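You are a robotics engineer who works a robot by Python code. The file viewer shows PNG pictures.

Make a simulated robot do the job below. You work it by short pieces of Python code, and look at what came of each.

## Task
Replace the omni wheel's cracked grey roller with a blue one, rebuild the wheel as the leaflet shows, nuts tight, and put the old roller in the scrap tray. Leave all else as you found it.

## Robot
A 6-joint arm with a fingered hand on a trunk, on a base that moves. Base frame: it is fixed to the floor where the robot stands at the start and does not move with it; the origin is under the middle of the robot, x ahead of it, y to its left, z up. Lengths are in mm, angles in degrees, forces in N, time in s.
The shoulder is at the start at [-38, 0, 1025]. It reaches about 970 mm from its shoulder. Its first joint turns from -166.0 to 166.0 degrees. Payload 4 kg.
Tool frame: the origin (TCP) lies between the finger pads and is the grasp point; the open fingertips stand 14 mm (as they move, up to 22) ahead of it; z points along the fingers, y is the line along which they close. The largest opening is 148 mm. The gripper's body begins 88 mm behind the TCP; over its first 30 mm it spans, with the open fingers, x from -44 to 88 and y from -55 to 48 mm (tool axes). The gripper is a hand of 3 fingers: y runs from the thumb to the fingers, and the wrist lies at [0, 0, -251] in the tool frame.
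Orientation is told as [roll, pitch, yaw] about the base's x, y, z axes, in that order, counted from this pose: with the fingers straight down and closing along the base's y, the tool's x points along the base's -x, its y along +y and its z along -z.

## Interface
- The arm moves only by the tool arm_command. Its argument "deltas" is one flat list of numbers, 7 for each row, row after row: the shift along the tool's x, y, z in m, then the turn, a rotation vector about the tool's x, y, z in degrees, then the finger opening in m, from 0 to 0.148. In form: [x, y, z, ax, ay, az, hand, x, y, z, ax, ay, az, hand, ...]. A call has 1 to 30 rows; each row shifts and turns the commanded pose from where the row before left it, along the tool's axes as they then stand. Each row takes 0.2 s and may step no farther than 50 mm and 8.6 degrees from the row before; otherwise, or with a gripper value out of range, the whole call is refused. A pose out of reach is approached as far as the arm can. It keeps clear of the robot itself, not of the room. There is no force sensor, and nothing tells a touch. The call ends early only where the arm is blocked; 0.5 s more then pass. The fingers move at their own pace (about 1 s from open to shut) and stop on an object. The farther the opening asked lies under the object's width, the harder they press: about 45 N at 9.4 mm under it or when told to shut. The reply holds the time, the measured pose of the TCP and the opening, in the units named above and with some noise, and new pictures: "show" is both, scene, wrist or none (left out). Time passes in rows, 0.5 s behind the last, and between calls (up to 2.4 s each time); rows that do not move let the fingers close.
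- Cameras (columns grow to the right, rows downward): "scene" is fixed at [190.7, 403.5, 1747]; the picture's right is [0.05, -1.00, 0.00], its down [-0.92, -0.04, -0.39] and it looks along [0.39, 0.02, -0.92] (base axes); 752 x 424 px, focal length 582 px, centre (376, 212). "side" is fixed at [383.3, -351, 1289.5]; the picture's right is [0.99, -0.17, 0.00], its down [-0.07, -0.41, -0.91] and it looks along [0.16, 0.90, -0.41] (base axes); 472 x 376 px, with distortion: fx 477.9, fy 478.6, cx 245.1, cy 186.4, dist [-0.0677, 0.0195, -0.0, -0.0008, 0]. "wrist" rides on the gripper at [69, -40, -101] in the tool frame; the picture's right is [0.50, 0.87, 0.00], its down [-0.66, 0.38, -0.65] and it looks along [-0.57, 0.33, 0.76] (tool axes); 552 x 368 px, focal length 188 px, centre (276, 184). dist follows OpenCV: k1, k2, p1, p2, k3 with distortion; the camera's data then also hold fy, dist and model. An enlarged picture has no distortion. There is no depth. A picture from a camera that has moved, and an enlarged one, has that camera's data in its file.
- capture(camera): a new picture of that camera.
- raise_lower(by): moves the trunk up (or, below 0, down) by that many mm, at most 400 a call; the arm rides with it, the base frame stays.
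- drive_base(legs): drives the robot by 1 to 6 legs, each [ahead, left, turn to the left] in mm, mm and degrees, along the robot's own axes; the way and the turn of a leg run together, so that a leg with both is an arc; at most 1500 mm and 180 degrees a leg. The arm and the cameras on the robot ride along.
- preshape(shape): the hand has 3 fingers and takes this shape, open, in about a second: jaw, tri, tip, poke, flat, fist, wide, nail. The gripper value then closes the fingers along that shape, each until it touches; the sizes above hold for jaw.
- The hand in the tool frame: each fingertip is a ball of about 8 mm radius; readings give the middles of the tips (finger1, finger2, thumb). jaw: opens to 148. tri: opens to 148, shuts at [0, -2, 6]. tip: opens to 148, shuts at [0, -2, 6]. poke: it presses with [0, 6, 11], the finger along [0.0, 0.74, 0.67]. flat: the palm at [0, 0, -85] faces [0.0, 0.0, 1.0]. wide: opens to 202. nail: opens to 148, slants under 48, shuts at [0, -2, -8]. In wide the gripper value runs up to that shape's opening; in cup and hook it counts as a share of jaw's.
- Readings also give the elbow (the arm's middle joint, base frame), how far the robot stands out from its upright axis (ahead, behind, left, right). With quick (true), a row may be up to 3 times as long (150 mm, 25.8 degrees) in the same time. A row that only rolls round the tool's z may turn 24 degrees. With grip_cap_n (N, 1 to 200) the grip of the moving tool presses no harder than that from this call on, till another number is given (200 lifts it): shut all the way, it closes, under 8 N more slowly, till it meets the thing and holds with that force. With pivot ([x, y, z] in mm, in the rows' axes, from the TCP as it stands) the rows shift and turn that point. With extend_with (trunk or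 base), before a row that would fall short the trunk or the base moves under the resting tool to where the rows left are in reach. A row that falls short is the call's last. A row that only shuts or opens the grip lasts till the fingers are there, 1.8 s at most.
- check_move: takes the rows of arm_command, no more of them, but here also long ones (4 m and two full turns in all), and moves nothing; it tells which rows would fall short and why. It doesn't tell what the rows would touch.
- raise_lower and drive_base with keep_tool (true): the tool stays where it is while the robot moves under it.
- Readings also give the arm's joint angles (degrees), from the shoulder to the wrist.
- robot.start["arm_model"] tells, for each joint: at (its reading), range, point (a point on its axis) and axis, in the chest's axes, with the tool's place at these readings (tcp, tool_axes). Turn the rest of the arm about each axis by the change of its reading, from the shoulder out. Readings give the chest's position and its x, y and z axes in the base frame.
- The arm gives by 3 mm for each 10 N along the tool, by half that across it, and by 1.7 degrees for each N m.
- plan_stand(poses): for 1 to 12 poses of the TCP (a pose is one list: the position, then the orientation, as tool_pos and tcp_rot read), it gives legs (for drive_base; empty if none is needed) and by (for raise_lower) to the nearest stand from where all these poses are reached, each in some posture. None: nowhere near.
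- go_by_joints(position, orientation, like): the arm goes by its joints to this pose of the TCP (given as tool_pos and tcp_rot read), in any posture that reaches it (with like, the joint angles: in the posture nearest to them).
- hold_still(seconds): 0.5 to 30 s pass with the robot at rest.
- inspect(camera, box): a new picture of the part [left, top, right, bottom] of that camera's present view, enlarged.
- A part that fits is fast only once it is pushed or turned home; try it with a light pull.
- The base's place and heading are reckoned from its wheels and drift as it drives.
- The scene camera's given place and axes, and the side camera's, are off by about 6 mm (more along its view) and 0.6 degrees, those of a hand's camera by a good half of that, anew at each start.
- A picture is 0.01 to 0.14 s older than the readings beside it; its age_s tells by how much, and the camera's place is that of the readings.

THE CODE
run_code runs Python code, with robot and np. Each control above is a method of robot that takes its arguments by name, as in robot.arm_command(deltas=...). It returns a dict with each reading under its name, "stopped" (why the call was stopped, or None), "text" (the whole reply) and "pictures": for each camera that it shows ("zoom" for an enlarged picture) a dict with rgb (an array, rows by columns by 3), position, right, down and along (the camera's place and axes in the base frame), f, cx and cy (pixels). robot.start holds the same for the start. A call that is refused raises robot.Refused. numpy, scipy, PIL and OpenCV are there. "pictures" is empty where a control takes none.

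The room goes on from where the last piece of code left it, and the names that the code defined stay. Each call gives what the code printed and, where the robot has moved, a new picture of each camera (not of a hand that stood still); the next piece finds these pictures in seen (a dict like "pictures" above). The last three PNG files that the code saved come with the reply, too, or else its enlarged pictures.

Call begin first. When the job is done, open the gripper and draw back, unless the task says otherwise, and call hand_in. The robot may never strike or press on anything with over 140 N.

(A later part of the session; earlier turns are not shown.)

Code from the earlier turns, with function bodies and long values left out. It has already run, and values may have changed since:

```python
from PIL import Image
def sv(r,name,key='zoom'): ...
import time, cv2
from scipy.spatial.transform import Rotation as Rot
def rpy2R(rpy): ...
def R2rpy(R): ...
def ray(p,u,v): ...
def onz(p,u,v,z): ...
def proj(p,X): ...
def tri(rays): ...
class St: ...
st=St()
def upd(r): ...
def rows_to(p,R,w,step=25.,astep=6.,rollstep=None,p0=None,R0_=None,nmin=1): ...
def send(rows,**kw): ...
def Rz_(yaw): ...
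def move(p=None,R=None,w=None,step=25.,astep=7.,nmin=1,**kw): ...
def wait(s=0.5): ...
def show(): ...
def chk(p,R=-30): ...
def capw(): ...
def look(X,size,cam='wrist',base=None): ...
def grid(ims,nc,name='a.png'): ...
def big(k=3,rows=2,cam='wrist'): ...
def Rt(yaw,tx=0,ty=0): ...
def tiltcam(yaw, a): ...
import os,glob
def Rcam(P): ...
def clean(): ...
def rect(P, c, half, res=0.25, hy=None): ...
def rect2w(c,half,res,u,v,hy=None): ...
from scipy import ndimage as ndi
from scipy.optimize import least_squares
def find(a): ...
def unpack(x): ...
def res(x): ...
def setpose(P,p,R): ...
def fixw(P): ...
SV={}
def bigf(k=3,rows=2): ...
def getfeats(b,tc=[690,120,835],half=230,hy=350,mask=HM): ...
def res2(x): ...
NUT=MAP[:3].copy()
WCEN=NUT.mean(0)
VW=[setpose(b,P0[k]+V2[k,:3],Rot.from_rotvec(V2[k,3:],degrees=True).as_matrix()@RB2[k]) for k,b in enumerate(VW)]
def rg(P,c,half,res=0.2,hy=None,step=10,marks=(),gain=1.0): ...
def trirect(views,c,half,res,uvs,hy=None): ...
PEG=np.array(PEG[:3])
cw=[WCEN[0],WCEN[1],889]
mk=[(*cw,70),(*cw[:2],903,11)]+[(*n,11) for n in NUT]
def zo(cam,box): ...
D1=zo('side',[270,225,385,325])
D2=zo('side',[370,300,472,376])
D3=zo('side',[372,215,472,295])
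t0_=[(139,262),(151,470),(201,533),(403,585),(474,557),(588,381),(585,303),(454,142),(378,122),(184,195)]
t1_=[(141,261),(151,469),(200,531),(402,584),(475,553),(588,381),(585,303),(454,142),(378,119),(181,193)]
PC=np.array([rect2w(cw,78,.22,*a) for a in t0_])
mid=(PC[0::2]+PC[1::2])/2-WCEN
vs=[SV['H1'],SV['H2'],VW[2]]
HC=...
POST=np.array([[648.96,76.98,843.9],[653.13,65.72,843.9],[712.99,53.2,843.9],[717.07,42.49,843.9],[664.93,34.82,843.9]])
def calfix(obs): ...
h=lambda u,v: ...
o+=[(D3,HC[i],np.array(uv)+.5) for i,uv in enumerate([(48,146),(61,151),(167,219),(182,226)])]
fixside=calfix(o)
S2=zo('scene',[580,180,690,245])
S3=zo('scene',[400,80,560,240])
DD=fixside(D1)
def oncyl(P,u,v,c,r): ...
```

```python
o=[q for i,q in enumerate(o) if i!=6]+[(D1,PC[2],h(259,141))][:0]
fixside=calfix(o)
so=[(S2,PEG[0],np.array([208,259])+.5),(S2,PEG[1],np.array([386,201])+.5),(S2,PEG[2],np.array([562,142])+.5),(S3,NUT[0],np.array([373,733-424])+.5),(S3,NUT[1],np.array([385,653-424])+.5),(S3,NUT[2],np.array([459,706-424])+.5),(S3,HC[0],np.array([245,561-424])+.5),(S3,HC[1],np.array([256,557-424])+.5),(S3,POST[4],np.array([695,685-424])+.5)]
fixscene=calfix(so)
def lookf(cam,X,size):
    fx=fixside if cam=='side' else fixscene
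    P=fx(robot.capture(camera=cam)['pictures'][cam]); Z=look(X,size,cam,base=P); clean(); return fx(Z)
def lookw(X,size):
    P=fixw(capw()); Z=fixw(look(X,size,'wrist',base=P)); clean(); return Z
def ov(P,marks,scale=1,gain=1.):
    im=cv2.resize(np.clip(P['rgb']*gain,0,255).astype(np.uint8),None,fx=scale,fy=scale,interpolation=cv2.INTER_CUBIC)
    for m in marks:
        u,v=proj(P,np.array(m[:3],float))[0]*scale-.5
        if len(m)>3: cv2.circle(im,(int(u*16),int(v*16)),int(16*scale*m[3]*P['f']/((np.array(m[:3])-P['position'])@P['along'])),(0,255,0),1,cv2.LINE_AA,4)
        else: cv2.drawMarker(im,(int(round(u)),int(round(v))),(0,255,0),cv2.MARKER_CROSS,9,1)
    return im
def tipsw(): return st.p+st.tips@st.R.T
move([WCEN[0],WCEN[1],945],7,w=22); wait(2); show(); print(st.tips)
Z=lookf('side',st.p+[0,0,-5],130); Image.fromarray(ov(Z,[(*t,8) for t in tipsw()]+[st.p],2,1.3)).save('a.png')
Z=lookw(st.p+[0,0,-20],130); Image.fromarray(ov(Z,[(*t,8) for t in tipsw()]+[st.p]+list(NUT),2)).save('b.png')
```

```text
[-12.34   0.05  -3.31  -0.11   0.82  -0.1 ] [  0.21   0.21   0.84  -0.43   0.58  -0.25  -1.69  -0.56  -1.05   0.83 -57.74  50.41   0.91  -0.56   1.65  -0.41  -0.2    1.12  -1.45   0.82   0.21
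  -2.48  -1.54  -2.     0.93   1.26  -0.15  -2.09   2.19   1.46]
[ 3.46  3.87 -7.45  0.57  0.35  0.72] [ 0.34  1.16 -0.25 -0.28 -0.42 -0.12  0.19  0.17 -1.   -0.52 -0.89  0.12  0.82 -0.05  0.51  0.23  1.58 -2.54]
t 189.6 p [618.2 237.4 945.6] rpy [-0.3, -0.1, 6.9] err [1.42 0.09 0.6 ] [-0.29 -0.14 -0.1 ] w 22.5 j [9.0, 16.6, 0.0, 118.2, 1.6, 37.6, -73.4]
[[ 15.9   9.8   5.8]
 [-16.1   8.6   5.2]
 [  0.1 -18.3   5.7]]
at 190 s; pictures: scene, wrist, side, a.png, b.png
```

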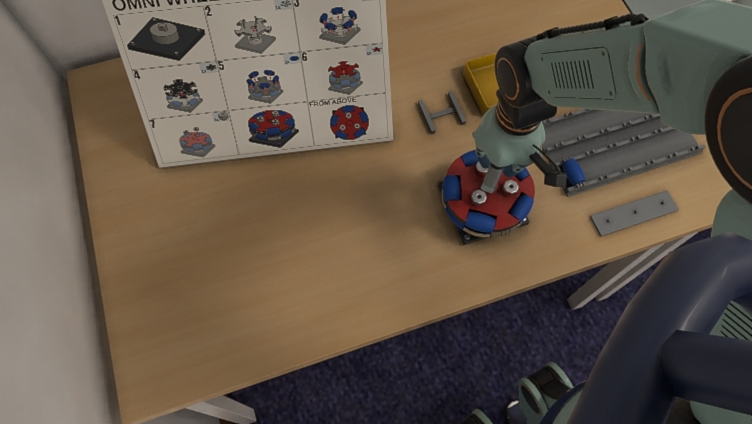

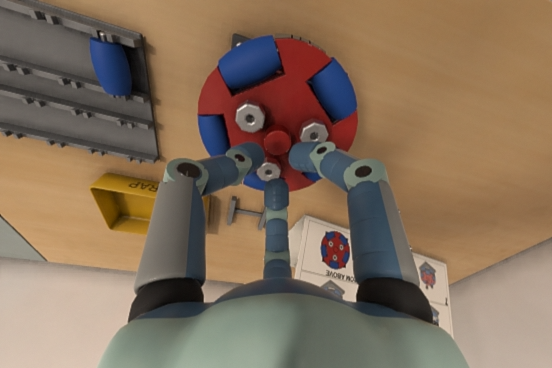

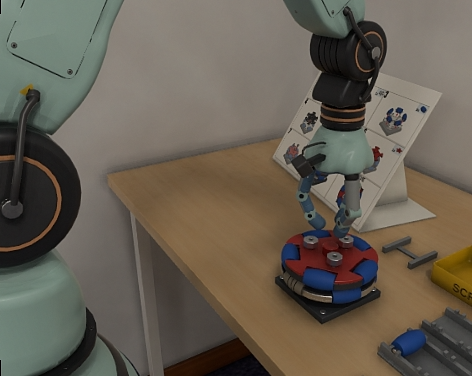

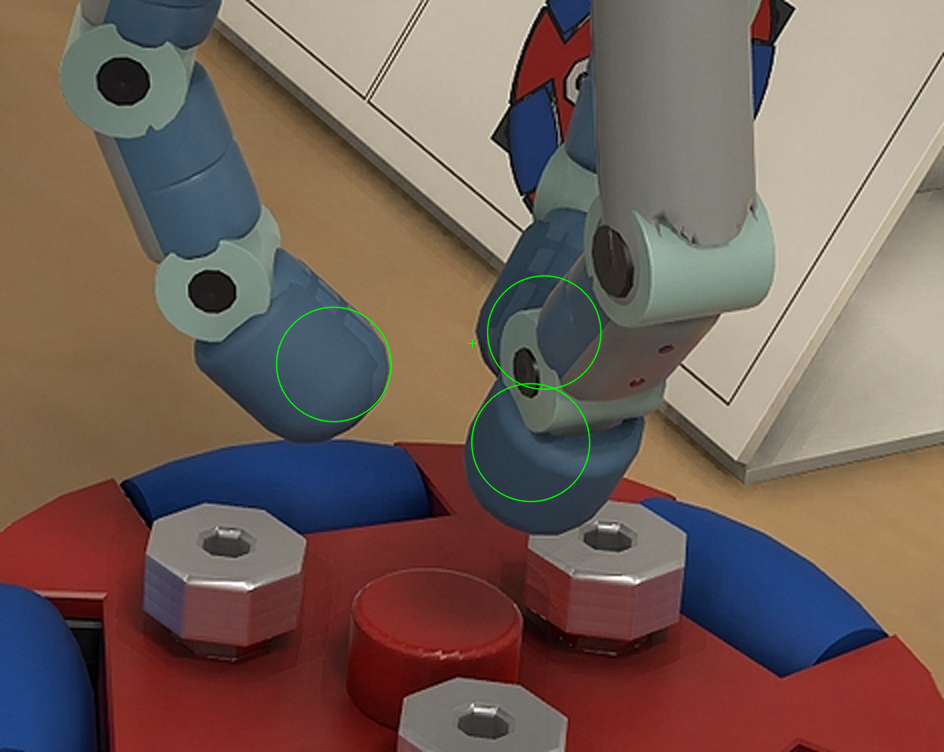

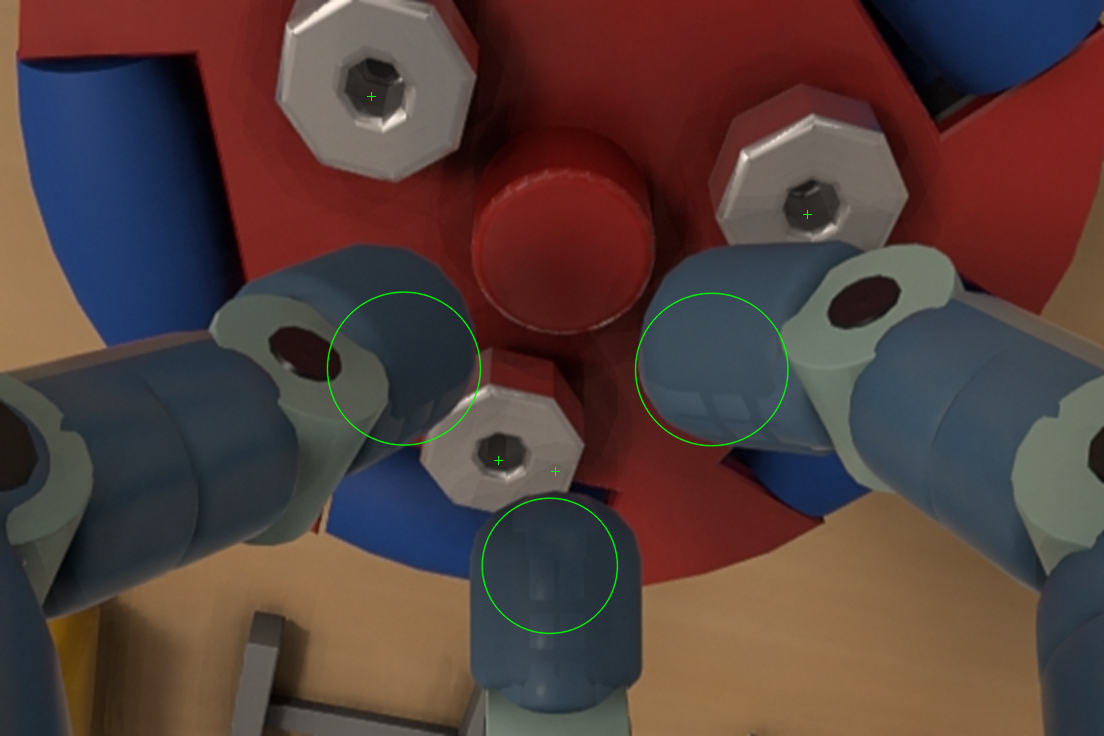

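```python
o=[q for i,q in enumerate(o) if i!=5]+[(D1,PC[7],h(744,243)),(D1,PC[2],h(259,141))]
fixside=calfix(o)
st.cR=Rot.from_rotvec([-0.12,0.04,-0.1],degrees=True).as_matrix()@st.cR
def greymask(im,smax=0.25,vmin=60):
    f=cv2.GaussianBlur(im,(0,0),1).astype(float); sat=(f.max(2)-f.min(2))/(f.max(2)+1); return (sat<smax)&(f.max(2)>vmin)
def nutfit(P,c,res=0.15,half=17,ret=False):
    # fit an octagon to the nut's top outline in the top view at height c[2]
    im=rect(P,c,half,res); m=greymask(im)
    m=ndi.binary_opening(ndi.binary_fill_holes(ndi.binary_closing(m,iterations=3)),iterations=5)
    lab,n=ndi.label(m); k=lab[m.shape[0]//2,m.shape[1]//2]
    if k==0: return None
    cs,_=cv2.findContours((lab==k).astype(np.uint8),cv2.RETR_EXTERNAL,cv2.CHAIN_APPROX_NONE); cpx=cs[0][:,0,:]
    pts=np.stack([c[0]+half-(cpx[:,1]+.5)*res,c[1]+half-(cpx[:,0]+.5)*res],1)
    def f(x):
        d=pts-x[:2]; a=np.arctan2(d[:,1],d[:,0])-np.radians(x[3]); a=(a+np.pi/8)%(np.pi/4)-np.pi/8
        return np.linalg.norm(d,axis=1)*np.cos(a)-x[2]
    best=min((least_squares(f,[*pts.mean(0),10.9,a0],loss='cauchy',f_scale=0.15) for a0 in (0,15,30)),key=lambda s:s.cost)
    x=best.x; out=dict(c=np.array([x[0],x[1],c[2]]),r=x[2],a=x[3]%45,q=np.mean(np.abs(best.fun)<0.25))
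    if ret:
        im=im.copy(); a=np.radians(x[3]+22.5+45*np.arange(8)); V=x[:2]+x[2]/np.cos(np.pi/8)*np.stack([np.cos(a),np.sin(a)],1)
        cv2.polylines(im,[np.round(np.stack([(c[1]+half-V[:,1])/res-.5,(c[0]+half-V[:,0])/res-.5],1)*16).astype(np.int32)],True,(0,255,0),1,cv2.LINE_AA,4); out['im']=im
    return out
for k in (0,2,4,6,14): print([(lambda q:(q['c'][:2]-n[:2],round(q['r'],2),round(q['a'],1),round(q['q'],2)))(nutfit(VW[k],n)) for n in NUT])
YN=-8.9
move([NUT[2][0],NUT[2][1],930],YN,w=32); wait(2); show()
Z=lookw(NUT[2],110); q=nutfit(Z,NUT[2],ret=True); print({k:v for k,v in q.items() if k!='im'},Z['hp'],q['c']-NUT[2])
grid([ov(Z,NUT),q['im']],2)
```

```text
[-12.42   0.07  -2.69  -0.15   0.81  -0.1 ] [ 0.5   0.2   1.08 -0.42  0.82 -0.19 -1.41 -0.55 -0.83  0.87  0.94 -0.54  1.64 -0.38 -0.34  1.2  -1.62  0.9   0.11 -2.42 -1.32 -2.19  1.14  1.08
 -0.   -2.21  2.33  1.34 -2.07  1.36 -2.27  0.49]
[(array([-0.14,  0.07]), np.float64(11.02), np.float64(21.7), np.float64(0.93)), (array([0.01, 0.06]), np.float64(10.92), np.float64(21.8), np.float64(0.94)), (array([ 0.07, -0.09]), np.float64(10.9), np.float64(21.5), np.float64(0.94))]
[(array([0.03, 0.  ]), np.float64(10.89), np.float64(21.5), np.float64(0.99)), (array([-0.11, -0.03]), np.float64(10.88), np.float64(21.7), np.float64(0.87)), (array([-0.05, -0.06]), np.float64(10.91), np.float64(21.7), np.float64(0.84))]
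[(array([-0.01, -0.02]), np.float64(10.9), np.float64(21.4), np.float64(0.96)), (array([ 0.13, -0.06]), np.float64(11.08), np.float64(21.8), np.float64(0.9)), (array([-0.03, -0.  ]), np.float64(10.84), np.float64(21.3), np.float64(0.93))]
[(array([-0.04, -0.06]), np.float64(10.87), np.float64(21.8), np.float64(0.91)), (array([ 0.05, -0.03]), np.float64(11.0), np.float64(21.5), np.float64(0.87)), (array([-0.04,  0.08]), np.float64(10.94), np.float64(21.5), np.float64(0.92))]
[(array([ 0.05, -0.02]), np.float64(10.89), np.float64(21.9), np.float64(0.98)), (array([-0.09, -0.01]), np.float64(10.94), np.float64(21.8), np.float64(0.95)), (array([ 0.06, -0.03]), np.float64(10.85), np.float64(22.3), np.float64(0.93))]
t 192.6 p [612.9 205.5 930.2] rpy [-0.1, 0.0, -8.7] err [ 1.18 -0.17  0.2 ] [-0.1   0.02  0.2 ] w 32.1 j [13.0, 16.6, 0.0, 122.1, 3.0, 33.9, -63.0]
{'c': array([610.76, 206.4 , 905.03]), 'r': np.float64(10.769351884046523), 'a': np.float64(21.24041404187594), 'q': np.float64(0.9651972157772621)} [612.17 205.52 930.36] [-0.95  0.73  0.  ]
at 193 s; pictures: scene, wrist, side, a.png
```

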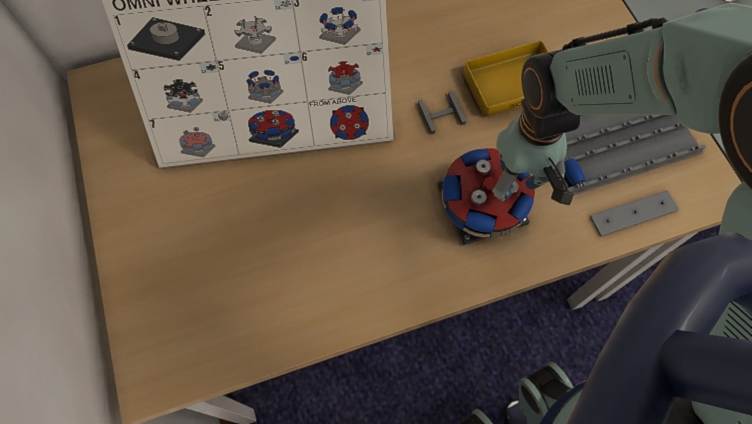

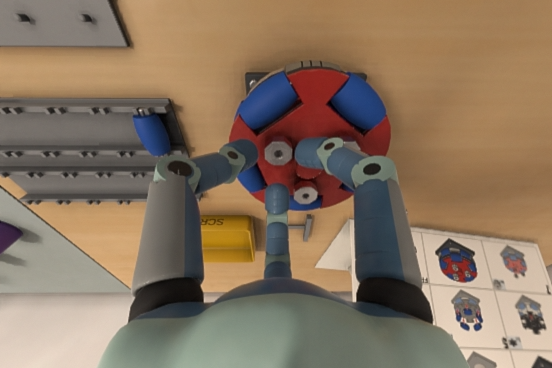

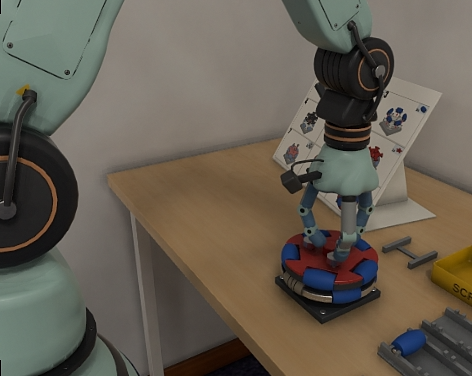

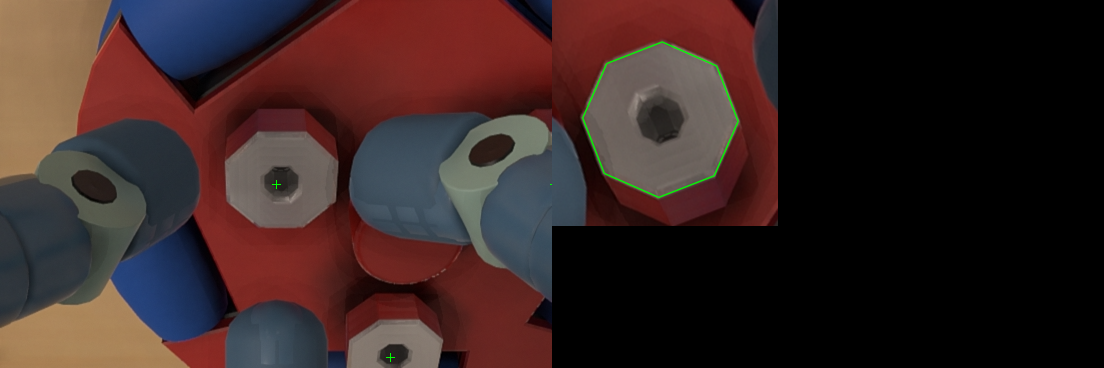

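```python
def handpos(n=2,ref=None):
    ref=NUT[n] if ref is None else ref
    Z=lookw(ref,70); q=nutfit(Z,ref); return Z['hp']-(q['c']-ref),q,Z
for d in [(-1.3,0.8,0),(1,0,0),(0,1,0),(-1,-1,0),(0,0,-5),(0,0,5),(10,0,0),(-10,0,0)]:
    move(st.cp+d); wait(0.5); hp,q,Z=handpos()
    print(d,'vis-cmd',hp-st.cp,'read-cmd',st.p-st.cp,'rot',Rot.from_matrix(Z['hR']@st.cR.T).as_rotvec(degrees=True),round(q['r'],2),round(q['a'],1))
for dy in [-13,26,-13]:
    move(R=Rot.from_rotvec([0,0,dy],degrees=True).as_matrix()@st.cR); wait(0.5); hp,q,Z=handpos()
    print(dy,'vis-cmd',hp-st.cp,'read-cmd',st.p-st.cp,'rot',Rot.from_matrix(Z['hR']@st.cR.T).as_rotvec(degrees=True),round(q['r'],2),round(q['a'],1))
```

```text
(-1.3, 0.8, 0) vis-cmd [ 0.52 -0.78  0.63] read-cmd [ 1.08 -0.47  1.4 ] rot [-0.17  0.05  0.26] 10.79 21.4
(1, 0, 0) vis-cmd [ 0.8  -0.63  0.19] read-cmd [-0.02 -0.27  0.6 ] rot [-0.19  0.11  0.17] 10.73 21.4
(0, 1, 0) vis-cmd [ 0.61 -0.12  0.46] read-cmd [-0.12  0.33  1.1 ] rot [-0.12  0.09  0.13] 10.74 21.0
(-1, -1, 0) vis-cmd [ 0.45 -0.27  0.85] read-cmd [0.08 0.43 2.1 ] rot [-0.14  0.09  0.2 ] 10.78 21.4
(0, 0, -5) vis-cmd [0.74 0.02 1.64] read-cmd [2.18 0.73 1.8 ] rot [-0.12  0.03  0.26] 10.86 21.5
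(0, 0, 5) vis-cmd [0.79 0.53 1.69] read-cmd [0.98 1.03 2.4 ] rot [-0.09  0.09  0.21] 10.86 21.1
(10, 0, 0) vis-cmd [1.16 1.19 0.62] read-cmd [0.88 1.63 0.9 ] rot [-0.23  0.1   0.22] 10.79 21.6
(-10, 0, 0) vis-cmd [1.23 0.66 0.48] read-cmd [1.68 1.33 1.  ] rot [-0.07  0.07  0.16] 10.8 21.3
-13 vis-cmd [1.24 0.68 0.46] read-cmd [1.68 1.33 1.  ] rot [-0.12  0.08  0.17] 10.83 21.2
26 vis-cmd [1.27 0.11 1.59] read-cmd [ 2.58 -0.57  2.1 ] rot [-0.16  0.04  0.05] 10.84 21.5
-13 vis-cmd [ 0.92 -0.02  2.19] read-cmd [ 2.58 -0.57  2.1 ] rot [-0.14  0.09 -0.01] 10.86 21.1
at 205 s; pictures: scene, wrist, side, 408_zoom.png, 412_zoom.png, 416_zoom.png
```

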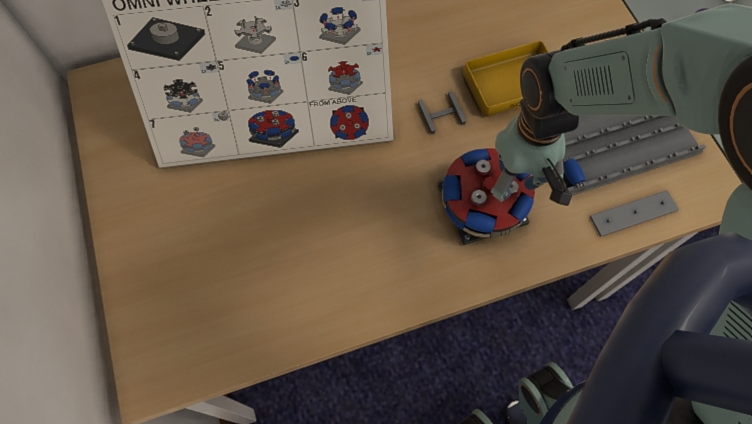

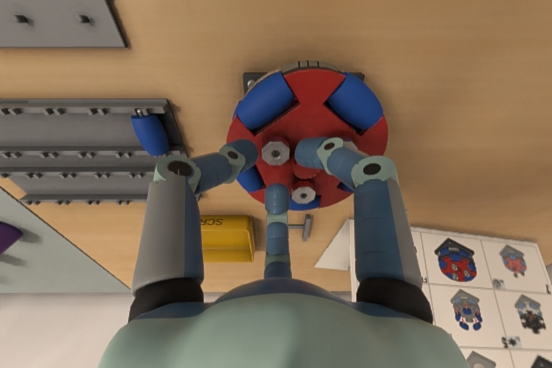

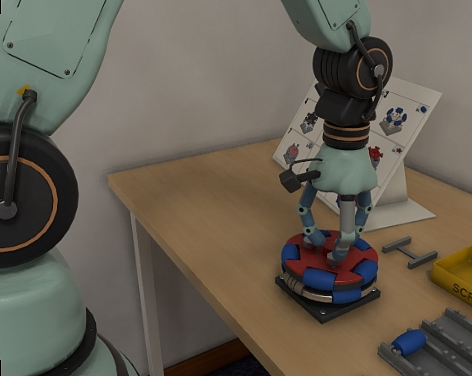

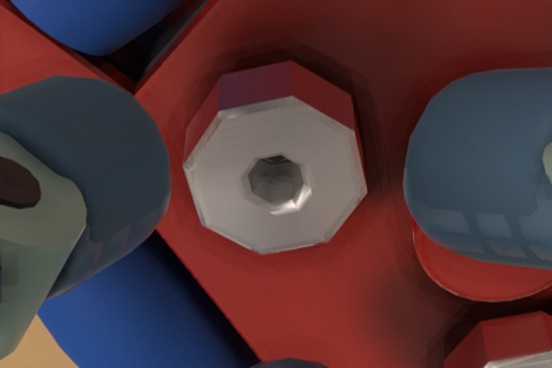

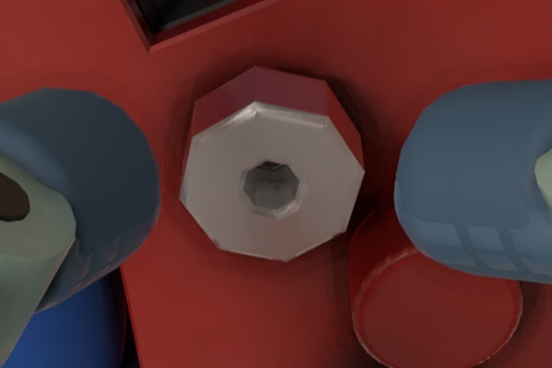

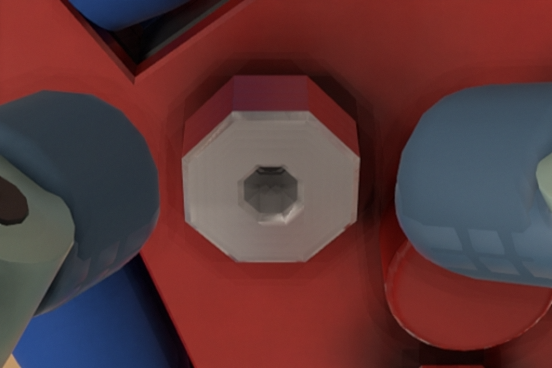

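```python
st.cp=st.cp+[1.0,0.1,1.4]
def look(X,size,cam='wrist',base=None,_l=look):
    Z=_l(X,size,cam,base); return Z
def clean():
    for f in glob.glob('*zoom*.png')+glob.glob('[0-9]*.png'): os.remove(f)
def views(X,size=90,name='a.png',marks=(),gain=1.2):
    Zs=lookf('side',X,size); Zw=lookw(X,size); grid([ov(Zs,marks,1,gain),ov(Zw,marks,1,gain)],2,name); return Zs,Zw
n=2
move([NUT[n][0],NUT[n][1],920],YN-12,w=31); move([NUT[n][0],NUT[n][1],908.5],step=4); wait(.5); show(); print(st.tips)
hp,q,Z=handpos(n); print(hp,q)
_=views(NUT[n])
```

```text
t 207.2 p [612.5 205.9 907.1] rpy [-0.1, 0.1, -21.0] err [ 0.78  0.23 -1.4 ] [-0.06  0.13 -0.1 ] w 31.2 j [12.9, 19.4, 0.0, 122.7, 3.3, 30.4, -51.1]
[[ 21.9  11.7   5.2]
 [-20.3  11.5   6.2]
 [ -0.8 -23.6   6.4]]
[611.96 204.96 907.94] {'c': array([611.78, 206.37, 905.03]), 'r': np.float64(10.938426538460986), 'a': np.float64(21.718726081601975), 'q': np.float64(0.9683257918552036)}
at 207 s; pictures: scene, wrist, side, a.png
```

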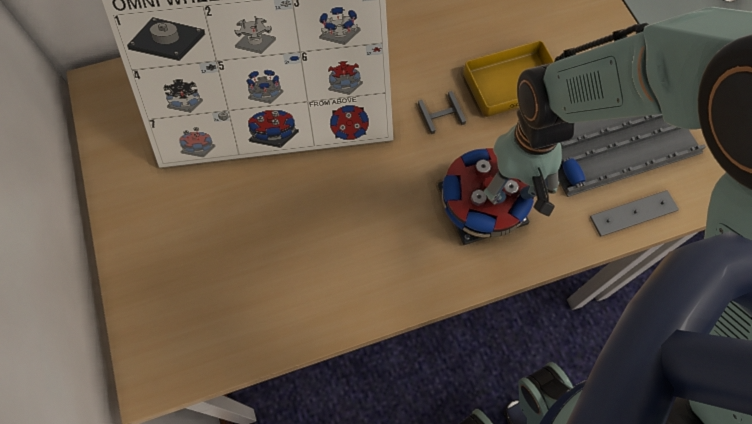

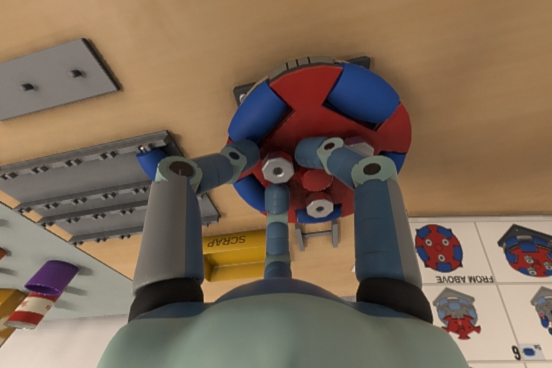

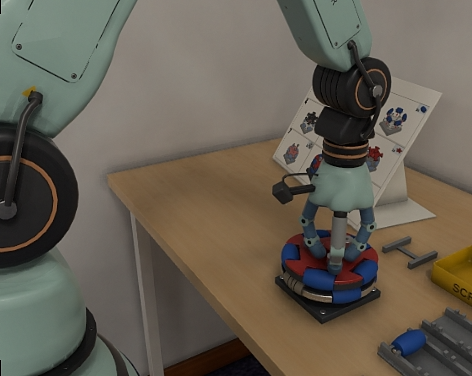

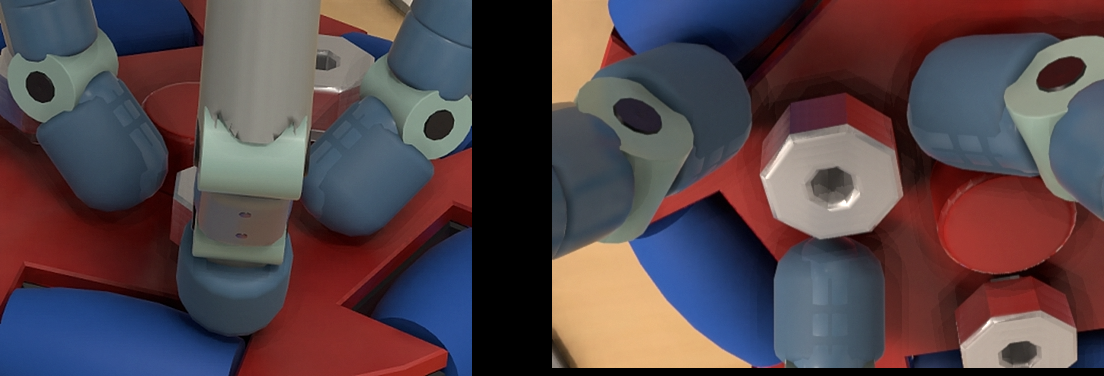

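```python
def yawof(R): return R2rpy(R)[2]
def roll(dy,w=None,astep=7,**kw): return move(R=Rot.from_rotvec([0,0,dy],degrees=True).as_matrix()@st.cR,w=w,astep=astep,**kw)
move(st.cp+[0,0.5,0]); move(w=12); wait(1); show(); print(st.tips)
a=views(NUT[n],name='a.png')
for i in range(4):
    roll(4); show(); print(st.tips.ravel())
    Z=lookw(NUT[n],70); q=nutfit(Z,NUT[n]); print(q)
a=views(NUT[n],name='b.png')
```

```text
t 210.3 p [611.6 206.8 908.6] rpy [-0.1, 0.1, -21.0] err [-0.12  0.63  0.1 ] [-0.06  0.13 -0.1 ] w 19.6 j [12.7, 19.6, 0.0, 122.7, 3.3, 30.4, -50.9]
[[ 12.6   7.9   5.2]
 [-14.2   8.8   5.6]
 [  0.7 -16.2   5. ]]
t 210.9 p [612.3 206.2 908.2] rpy [0.0, -0.1, -16.7] err [ 0.58  0.03 -0.3 ] [-0.03 -0.1   0.2 ] w 19.6 j [12.7, 19.5, 0.0, 122.8, 3.3, 30.1, -55.0]
[ 12.6   7.9   5.2 -14.2   8.8   5.6   0.7 -16.2   5. ]
{'c': array([612.87, 205.71, 905.03]), 'r': np.float64(11.035055207032379), 'a': np.float64(26.818108307876233), 'q': np.float64(0.5103926096997691)}
t 211.5 p [612.6 205.9 908.3] rpy [0.1, 0.1, -12.8] err [ 0.88 -0.27 -0.2 ] [0.12 0.08 0.1 ] w 19.6 j [12.8, 19.5, 0.0, 122.7, 3.5, 30.2, -59.2]
[ 12.6   7.9   5.2 -12.3   8.4   6.    0.7 -16.2   5. ]
{'c': array([613.24, 205.83, 905.03]), 'r': np.float64(11.083490033427614), 'a': np.float64(31.040841692923777), 'q': np.float64(0.5525114155251142)}
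t 212.9 p [611.9 206.2 908.6] rpy [0.2, 0.0, -9.1] err [0.18 0.03 0.1 ] [ 0.2  -0.03 -0.2 ] w 19.5 j [12.8, 19.4, 0.0, 122.8, 3.6, 30.2, -63.0]
[ 12.6   7.9   5.2 -13.4   7.5   4.8   0.4 -17.1   4.9]
{'c': array([612.44, 205.39, 905.03]), 'r': np.float64(11.034473097766126), 'a': np.float64(35.28226586401438), 'q': np.float64(0.5498839907192575)}
t 213.6 p [611.8 206.6 908.5] rpy [0.2, -0.2, -5.0] err [ 0.08  0.43 -0.  ] [ 0.18 -0.22 -0.1 ] w 19.2 j [12.7, 19.3, 0.0, 123.0, 3.5, 29.9, -67.0]
[ 10.4   6.6   4.4 -10.1   6.9   4.7   0.4 -14.6   3.7]
{'c': array([612.18, 204.99, 905.03]), 'r': np.float64(11.0384067180838), 'a': np.float64(41.024299111838), 'q': np.float64(0.34299516908212563)}
at 214 s; pictures: scene, wrist, side, a.png, b.png
```

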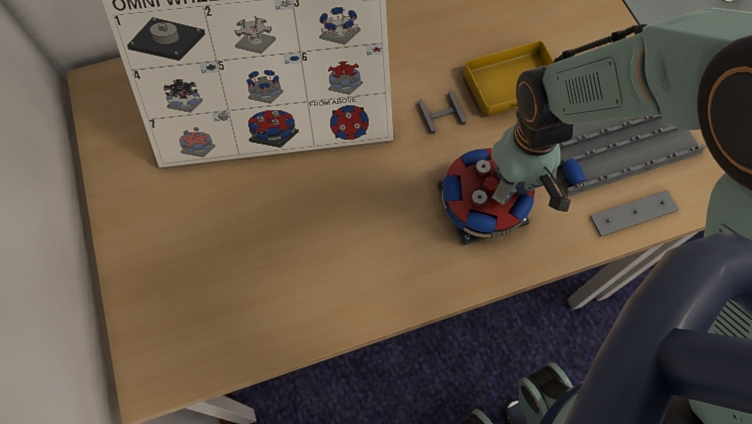

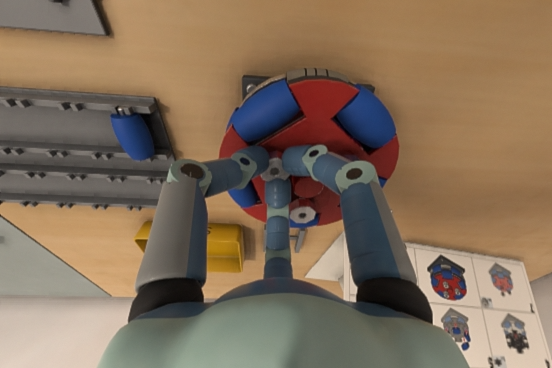

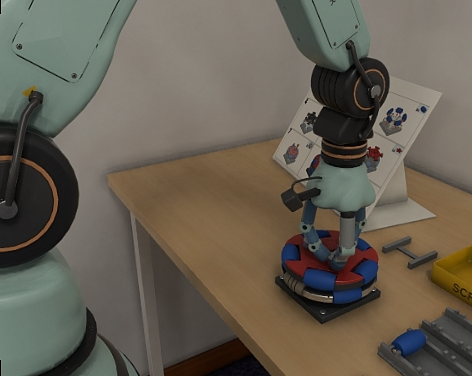

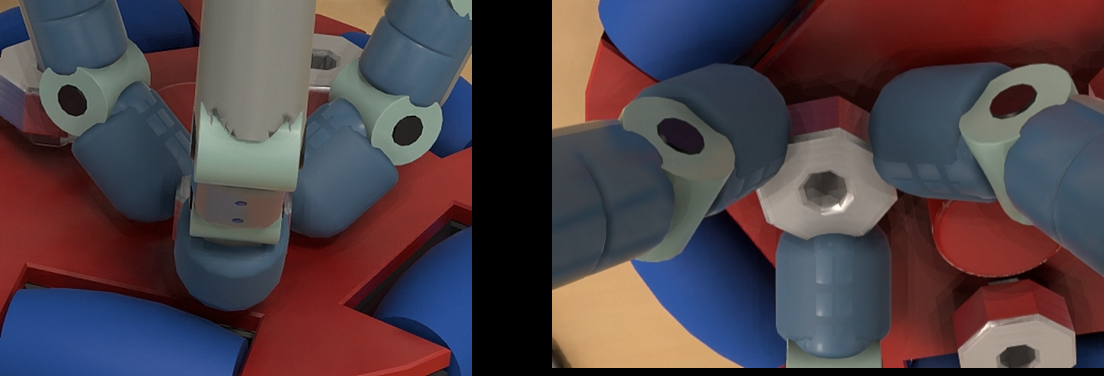

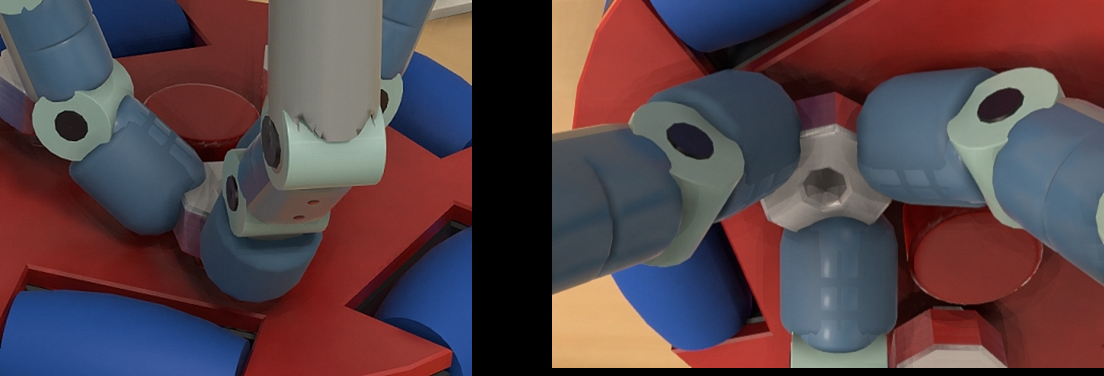

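```python
move(w=31); wait(.5); show(); print(st.tips.ravel())
hp,q,Z=handpos(n); print(hp,q)
move([NUT[n][0],NUT[n][1]+.4,907],YN-12); 
move(w=0,grip_cap_n=12); show(); print(st.tips.ravel()); wait(1); print(st.w,st.tips.ravel())
a=views(NUT[n],name='a.png')
for i in range(4):
    roll(6); show(); print(st.tips.ravel())
a=views(NUT[n],name='b.png')
move(w=31); wait(.5); hp,q,Z=handpos(n); print(hp,q); show()
```

```text
t 216.0 p [611.5 206.5 907.6] rpy [0.2, -0.1, -5.0] err [-0.22  0.33 -0.9 ] [ 0.19 -0.12 -0.1 ] w 30.9 j [12.7, 19.3, 0.0, 123.0, 3.5, 30.1, -67.0]
[ 19.5  12.2   6.2 -19.9  12.4   5.9   0.2 -22.5   5.6]
[610.77 206.36 908.29] {'c': array([612.23, 205.39, 905.03]), 'r': np.float64(10.933350545998206), 'a': np.float64(39.29797585842608), 'q': np.float64(0.7484008528784648)}
t 218.2 p [612.2 207.4 905.8] rpy [0.0, -0.2, -20.8] err [ 0.48  1.33 -1.2 ] [-0.07 -0.19  0.1 ] w 20.0 j [12.7, 19.7, 0.0, 122.8, 3.4, 29.8, -51.1]
[ 14.1   8.    4.9 -15.3   7.7   5.6   0.1 -18.8   6.1]
20.3 [ 14.1   8.    4.9 -15.5   7.7   5.2   0.1 -18.8   6.1]
t 220.0 p [612.1 207.2 906. ] rpy [0.0, -0.1, -14.8] err [ 0.38  1.13 -1.  ] [-0.03 -0.1   0.1 ] w 19.9 j [12.7, 19.7, 0.0, 122.8, 3.3, 29.9, -57.0]
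[ 14.2   9.3   4.6 -15.    9.1   5.9   0.1 -18.8   6.1]
t 220.8 p [612.2 207.  906.1] rpy [0.0, -0.2, -8.7] err [ 0.48  0.93 -0.9 ] [-0.03 -0.2   0.2 ] w 20.1 j [12.8, 19.7, 0.0, 122.8, 3.3, 29.9, -63.2]
[ 14.2   9.3   4.6 -15.    9.1   5.9   0.1 -18.8   6.1]
t 221.9 p [612.2 206.9 906.3] rpy [0.1, -0.1, -2.8] err [ 0.48  0.83 -0.7 ] [ 0.09 -0.1   0.1 ] w 19.7 j [12.8, 19.7, 0.0, 122.8, 3.4, 29.9, -69.0]
[ 14.2   8.6   5.9 -15.    9.1   5.9   0.6 -17.1   5.8]
t 222.6 p [612.2 207.  906.3] rpy [0.0, -0.1, 3.2] err [ 0.48  0.93 -0.7 ] [ 0.01 -0.1   0.1 ] w 19.6 j [12.8, 19.7, 0.0, 122.8, 3.4, 29.9, -75.0]
[ 14.1   9.1   4.1 -14.7   8.9   5.9   0.6 -17.1   5.8]
[611.08 205.65 908.25] {'c': array([612.83, 206.42, 905.03]), 'r': np.float64(11.07115765717218), 'a': np.float64(16.187037257837485), 'q': np.float64(0.9346846846846847)}
t 224.7 p [612.5 207.5 908.9] rpy [0.1, -0.2, 3.1] err [0.78 1.43 1.9 ] [ 0.11 -0.19  0.  ] w 30.7 j [12.7, 19.6, 0.0, 122.8, 3.3, 30.0, -75.0]
at 225 s; pictures: scene, wrist, side, a.png, b.png
```

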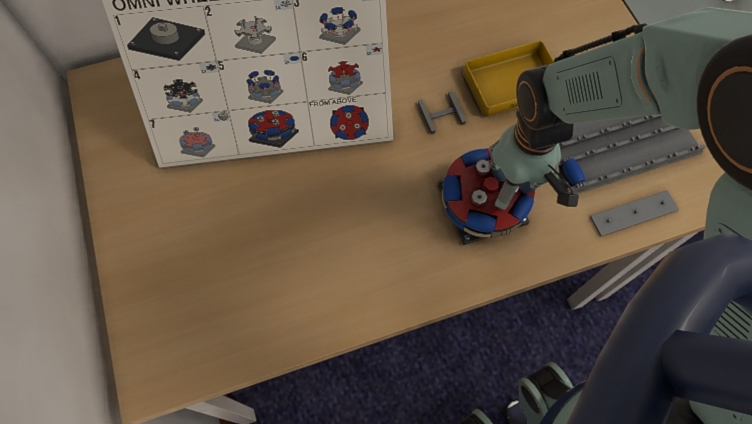

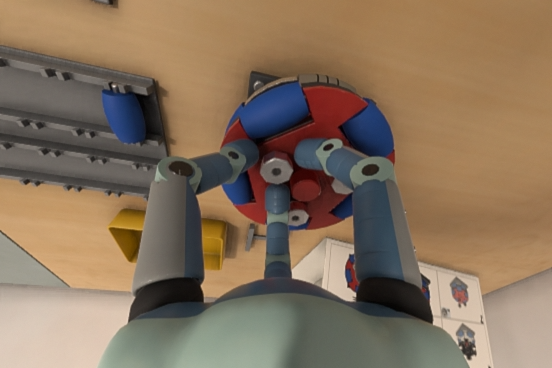

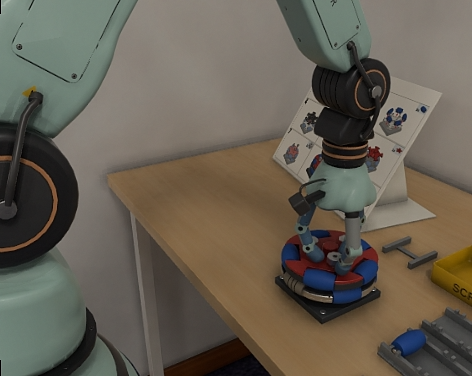

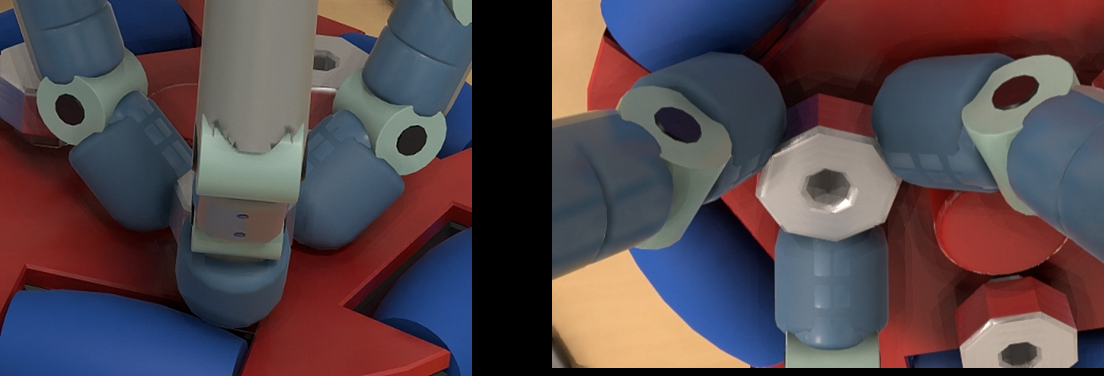

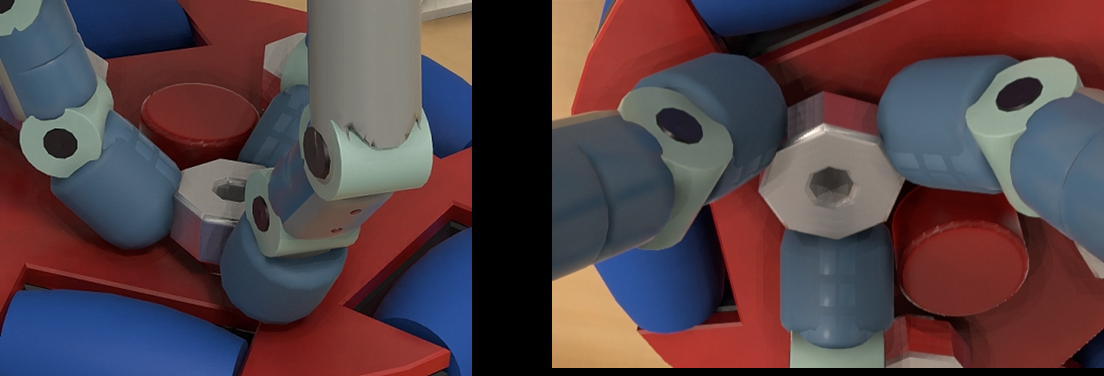

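```python
ang={0:21.5,1:21.5,2:61.2}; rise={0:0.,1:0.,2:0.}
def stroke(n,sgn,amp=15,cap=12,dz=0,yc=YN,zoff=1.5,verbose=True,wopen=30):
    c=np.array([NUT[n][0],NUT[n][1],NUT[n][2]+rise[n]+zoff])
    move(c,yc-sgn*amp,w=wopen,astep=20 if abs(yawof(st.cR)-(yc-sgn*amp))>1 and False else 8)
    move(w=0,grip_cap_n=cap); w0=st.w
    move(c+[0,0,dz],yc+sgn*amp,astep=8); lag=Rot.from_matrix(st.R@st.cR.T).as_rotvec(degrees=True)[2]; tips=st.tips.copy(); e=st.p-st.cp; w1=st.w
    move(w=wopen)
    ref=NUT[n]+[0,0,rise[n]]; Z=lookw(ref,70); q=nutfit(Z,ref)
    if q is None: print('no nut seen'); return None
    exp=ang[n]+sgn*2*amp*0.8; a=q['a']+45*np.round((exp-q['a'])/45); d=a-ang[n]; ang[n]=a
    if verbose: print('t%.0f ang %.1f d %.1f lag %.1f w %.1f %.1f rad'%(st.r['time'],a,d,lag,w0,w1),np.linalg.norm(tips[:,:2],axis=1).round(1),'e',e,'off',(q['c']-ref)[:2],'r %.2f q %.2f'%(q['r'],q['q']))
    return d
def sideview(name='a.png'):
    Z=lookf('side',WCEN+[0,0,-5],110); Image.fromarray(ov(Z,[NUT[k]+[0,0,rise[k]] for k in range(3)],2,1.2)).save(name); return Z
def sideh(Z,n):
    # height of a nut's top from the side view: fit the octagon's top face by its brightness edge
    return None
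t0=time.time()
for i in range(10): stroke(2,+1)
print(time.time()-t0)
move(st.cp+[0,0,60]); wait(.5); Z=sideview()
```

```text
t230 ang 91.8 d 30.6 lag 0.3 w 19.3 19.4 rad [16.8 16.9 17.8] e [ 1.18  0.63 -1.63] off [ 0.44 -0.34] r 10.98 q 0.88
t236 ang 121.4 d 29.6 lag 0.2 w 19.5 19.8 rad [15.9 16.7 17.1] e [ 0.18 -0.87 -0.13] off [ 0.93 -0.23] r 11.04 q 0.96
t240 ang 150.0 d 28.5 lag 0.1 w 18.6 18.0 rad [17.  16.9 17.7] e [ 0.38  0.03 -1.43] off [0.22 0.3 ] r 11.02 q 0.91
t246 ang 179.0 d 29.0 lag 0.2 w 20.1 19.0 rad [16.5 17.1 16.9] e [-0.12  0.23 -0.83] off [0.62 0.08] r 11.02 q 0.88
t251 ang 209.9 d 31.0 lag -0.0 w 19.6 19.5 rad [16.2 16.8 16.5] e [-0.72 -0.97 -0.93] off [ 0.95 -0.29] r 11.04 q 0.97
t255 ang 236.4 d 26.5 lag -0.0 w 18.4 19.4 rad [16.9 17.5 16.7] e [0.78 0.33 0.17] off [0.41 0.16] r 11.02 q 0.91
t260 ang 264.8 d 28.3 lag 0.2 w 19.4 19.0 rad [18.3 16.9 15.5] e [ 0.28  0.23 -0.93] off [0.62 0.39] r 10.99 q 0.86
t264 ang 291.9 d 27.1 lag 0.2 w 19.9 18.2 rad [17.5 17.3 15.3] e [ 0.58  0.33 -0.53] off [0.74 0.99] r 11.14 q 0.96
t268 ang 320.8 d 28.8 lag 0.3 w 20.9 18.5 rad [16.1 17.8 17.1] e [ 0.98  1.63 -0.23] off [1.64 1.02] r 11.10 q 0.85
t273 ang 350.8 d 30.0 lag 0.2 w 18.0 17.9 rad [16.6 17.1 16.9] e [ 0.78  1.33 -0.43] off [1.89 1.14] r 11.12 q 0.88
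145.18564367294312
at 275 s; pictures: scene, wrist, side, a.png
```

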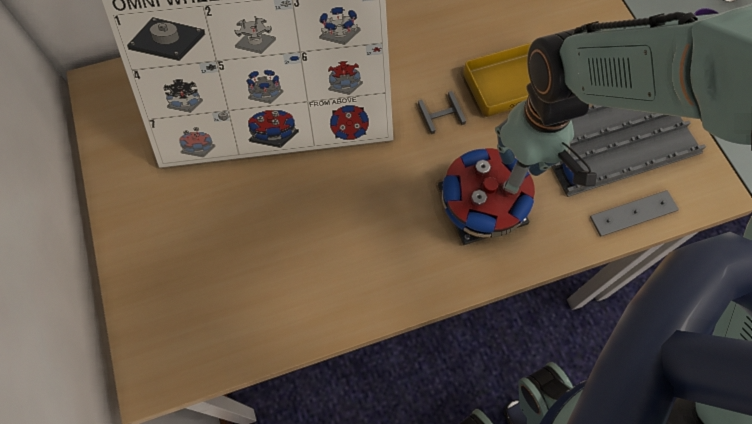

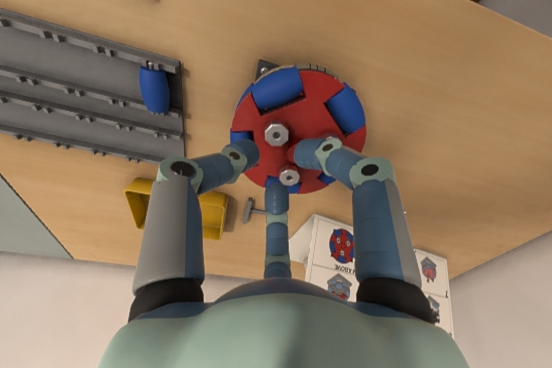

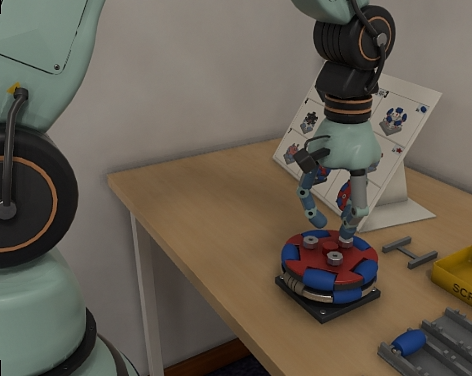

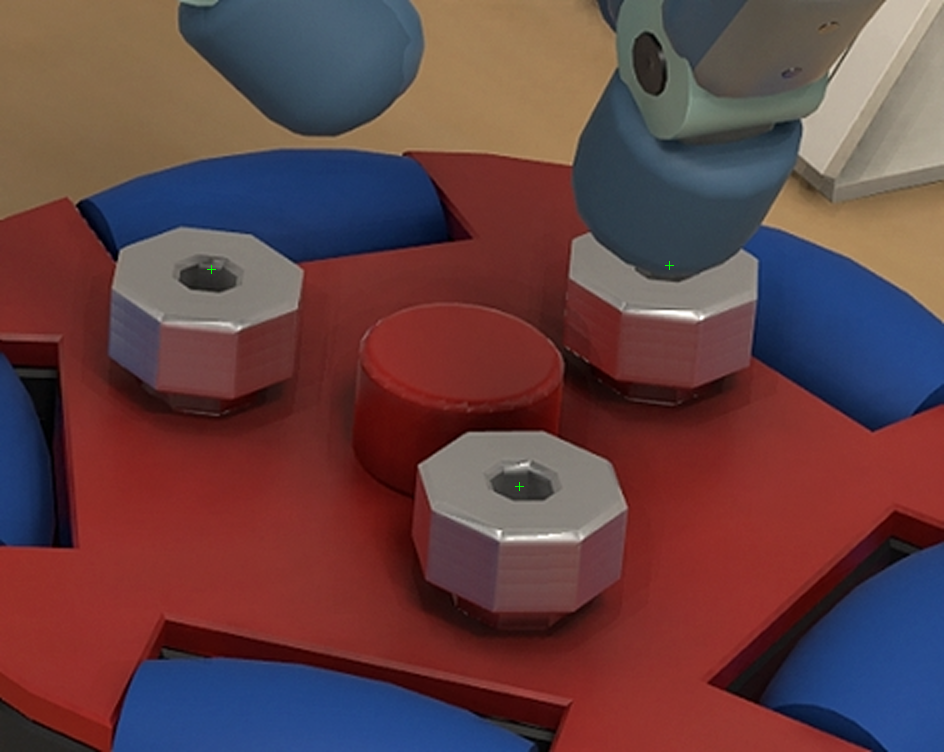

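```python
PITCH=1.4
def shiftof(a,b,box):
    x0,y0,x1,y1=box; g=lambda im:cv2.GaussianBlur(im,(0,0),1.2).astype(np.float32)
    T=g(a)[y0:y1,x0:x1]; m=35; X0=max(x0-m,0); Y0=max(y0-m,0); I=g(b)[Y0:y1+m,X0:x1+m]
    r=cv2.matchTemplate(I,T,cv2.TM_CCOEFF_NORMED); _,mx,_,loc=cv2.minMaxLoc(r); return (loc[0]+X0-x0,loc[1]+Y0-y0,round(mx,2))
def pulltest(n,yaw=YN,lift=3,save=False):
    c=np.array([NUT[n][0],NUT[n][1],NUT[n][2]+rise[n]+1.5])
    move(c,yaw,w=30); move(w=0,grip_cap_n=8); box=[216,120,336,200]
    A=zo('wrist',box); move(c+[0,0,lift]); wait(.5); Bz=zo('wrist',box); e=st.p-st.cp
    move(c); move(w=30); clean()
    if save: grid([A,Bz],2,'b.png')
    s1=shiftof(A['rgb'],Bz['rgb'],(256,205,296,250)); s2=shiftof(A['rgb'],Bz['rgb'],(120,36,432,120))
    print('pull: nut shift',s1,'background',s2,'e',e); return s1,s2
def unscrew(n,k,**kw):
    for i in range(k):
        rise[n]=(ang[n]-21.5)/360*PITCH; stroke(n,+1,dz=0.1,**kw)
rise[2]=1.3
pulltest(2,save=True)
unscrew(2,6,amp=16)
pulltest(2)
```

```text
pull: nut shift (-1, -5, 1.0) background (-2, -3, 0.99) e [ 0.88  0.93 -2.53]
t283 ang 380.4 d 29.7 lag -0.0 w 18.1 18.6 rad [15.3 17.2 17. ] e [-1.02  0.23  0.19] off [ 1.24 -0.  ] r 10.98 q 0.92
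t290 ang 411.7 d 31.3 lag -0.2 w 19.3 18.6 rad [16.  17.5 16.8] e [ 0.58  1.53 -0.22] off [0.81 0.12] r 10.95 q 0.87
t294 ang 443.8 d 32.1 lag 0.2 w 19.2 19.3 rad [15.9 17.3 17.1] e [-0.72 -0.27 -2.25] off [ 1.23 -0.38] r 10.98 q 0.86
t299 ang 474.4 d 30.6 lag 0.1 w 19.9 19.9 rad [15.9 18.  17.4] e [-0.12 -0.87 -2.27] off [1.01 0.12] r 11.01 q 0.93
t305 ang 504.7 d 30.3 lag 0.1 w 19.6 18.9 rad [16.1 18.6 16.8] e [-0.22  0.63 -0.59] off [0.8  0.22] r 10.95 q 0.88
t310 ang 534.7 d 30.0 lag 0.2 w 18.7 19.1 rad [16.3 17.5 16.1] e [-0.02 -0.57 -0.61] off [0.11 0.31] r 10.98 q 0.87
pull: nut shift (0, -6, 1.0) background (-3, -2, 0.98) e [ 0.18  1.13 -2.51]
at 314 s; pictures: scene, wrist, side, b.png
```

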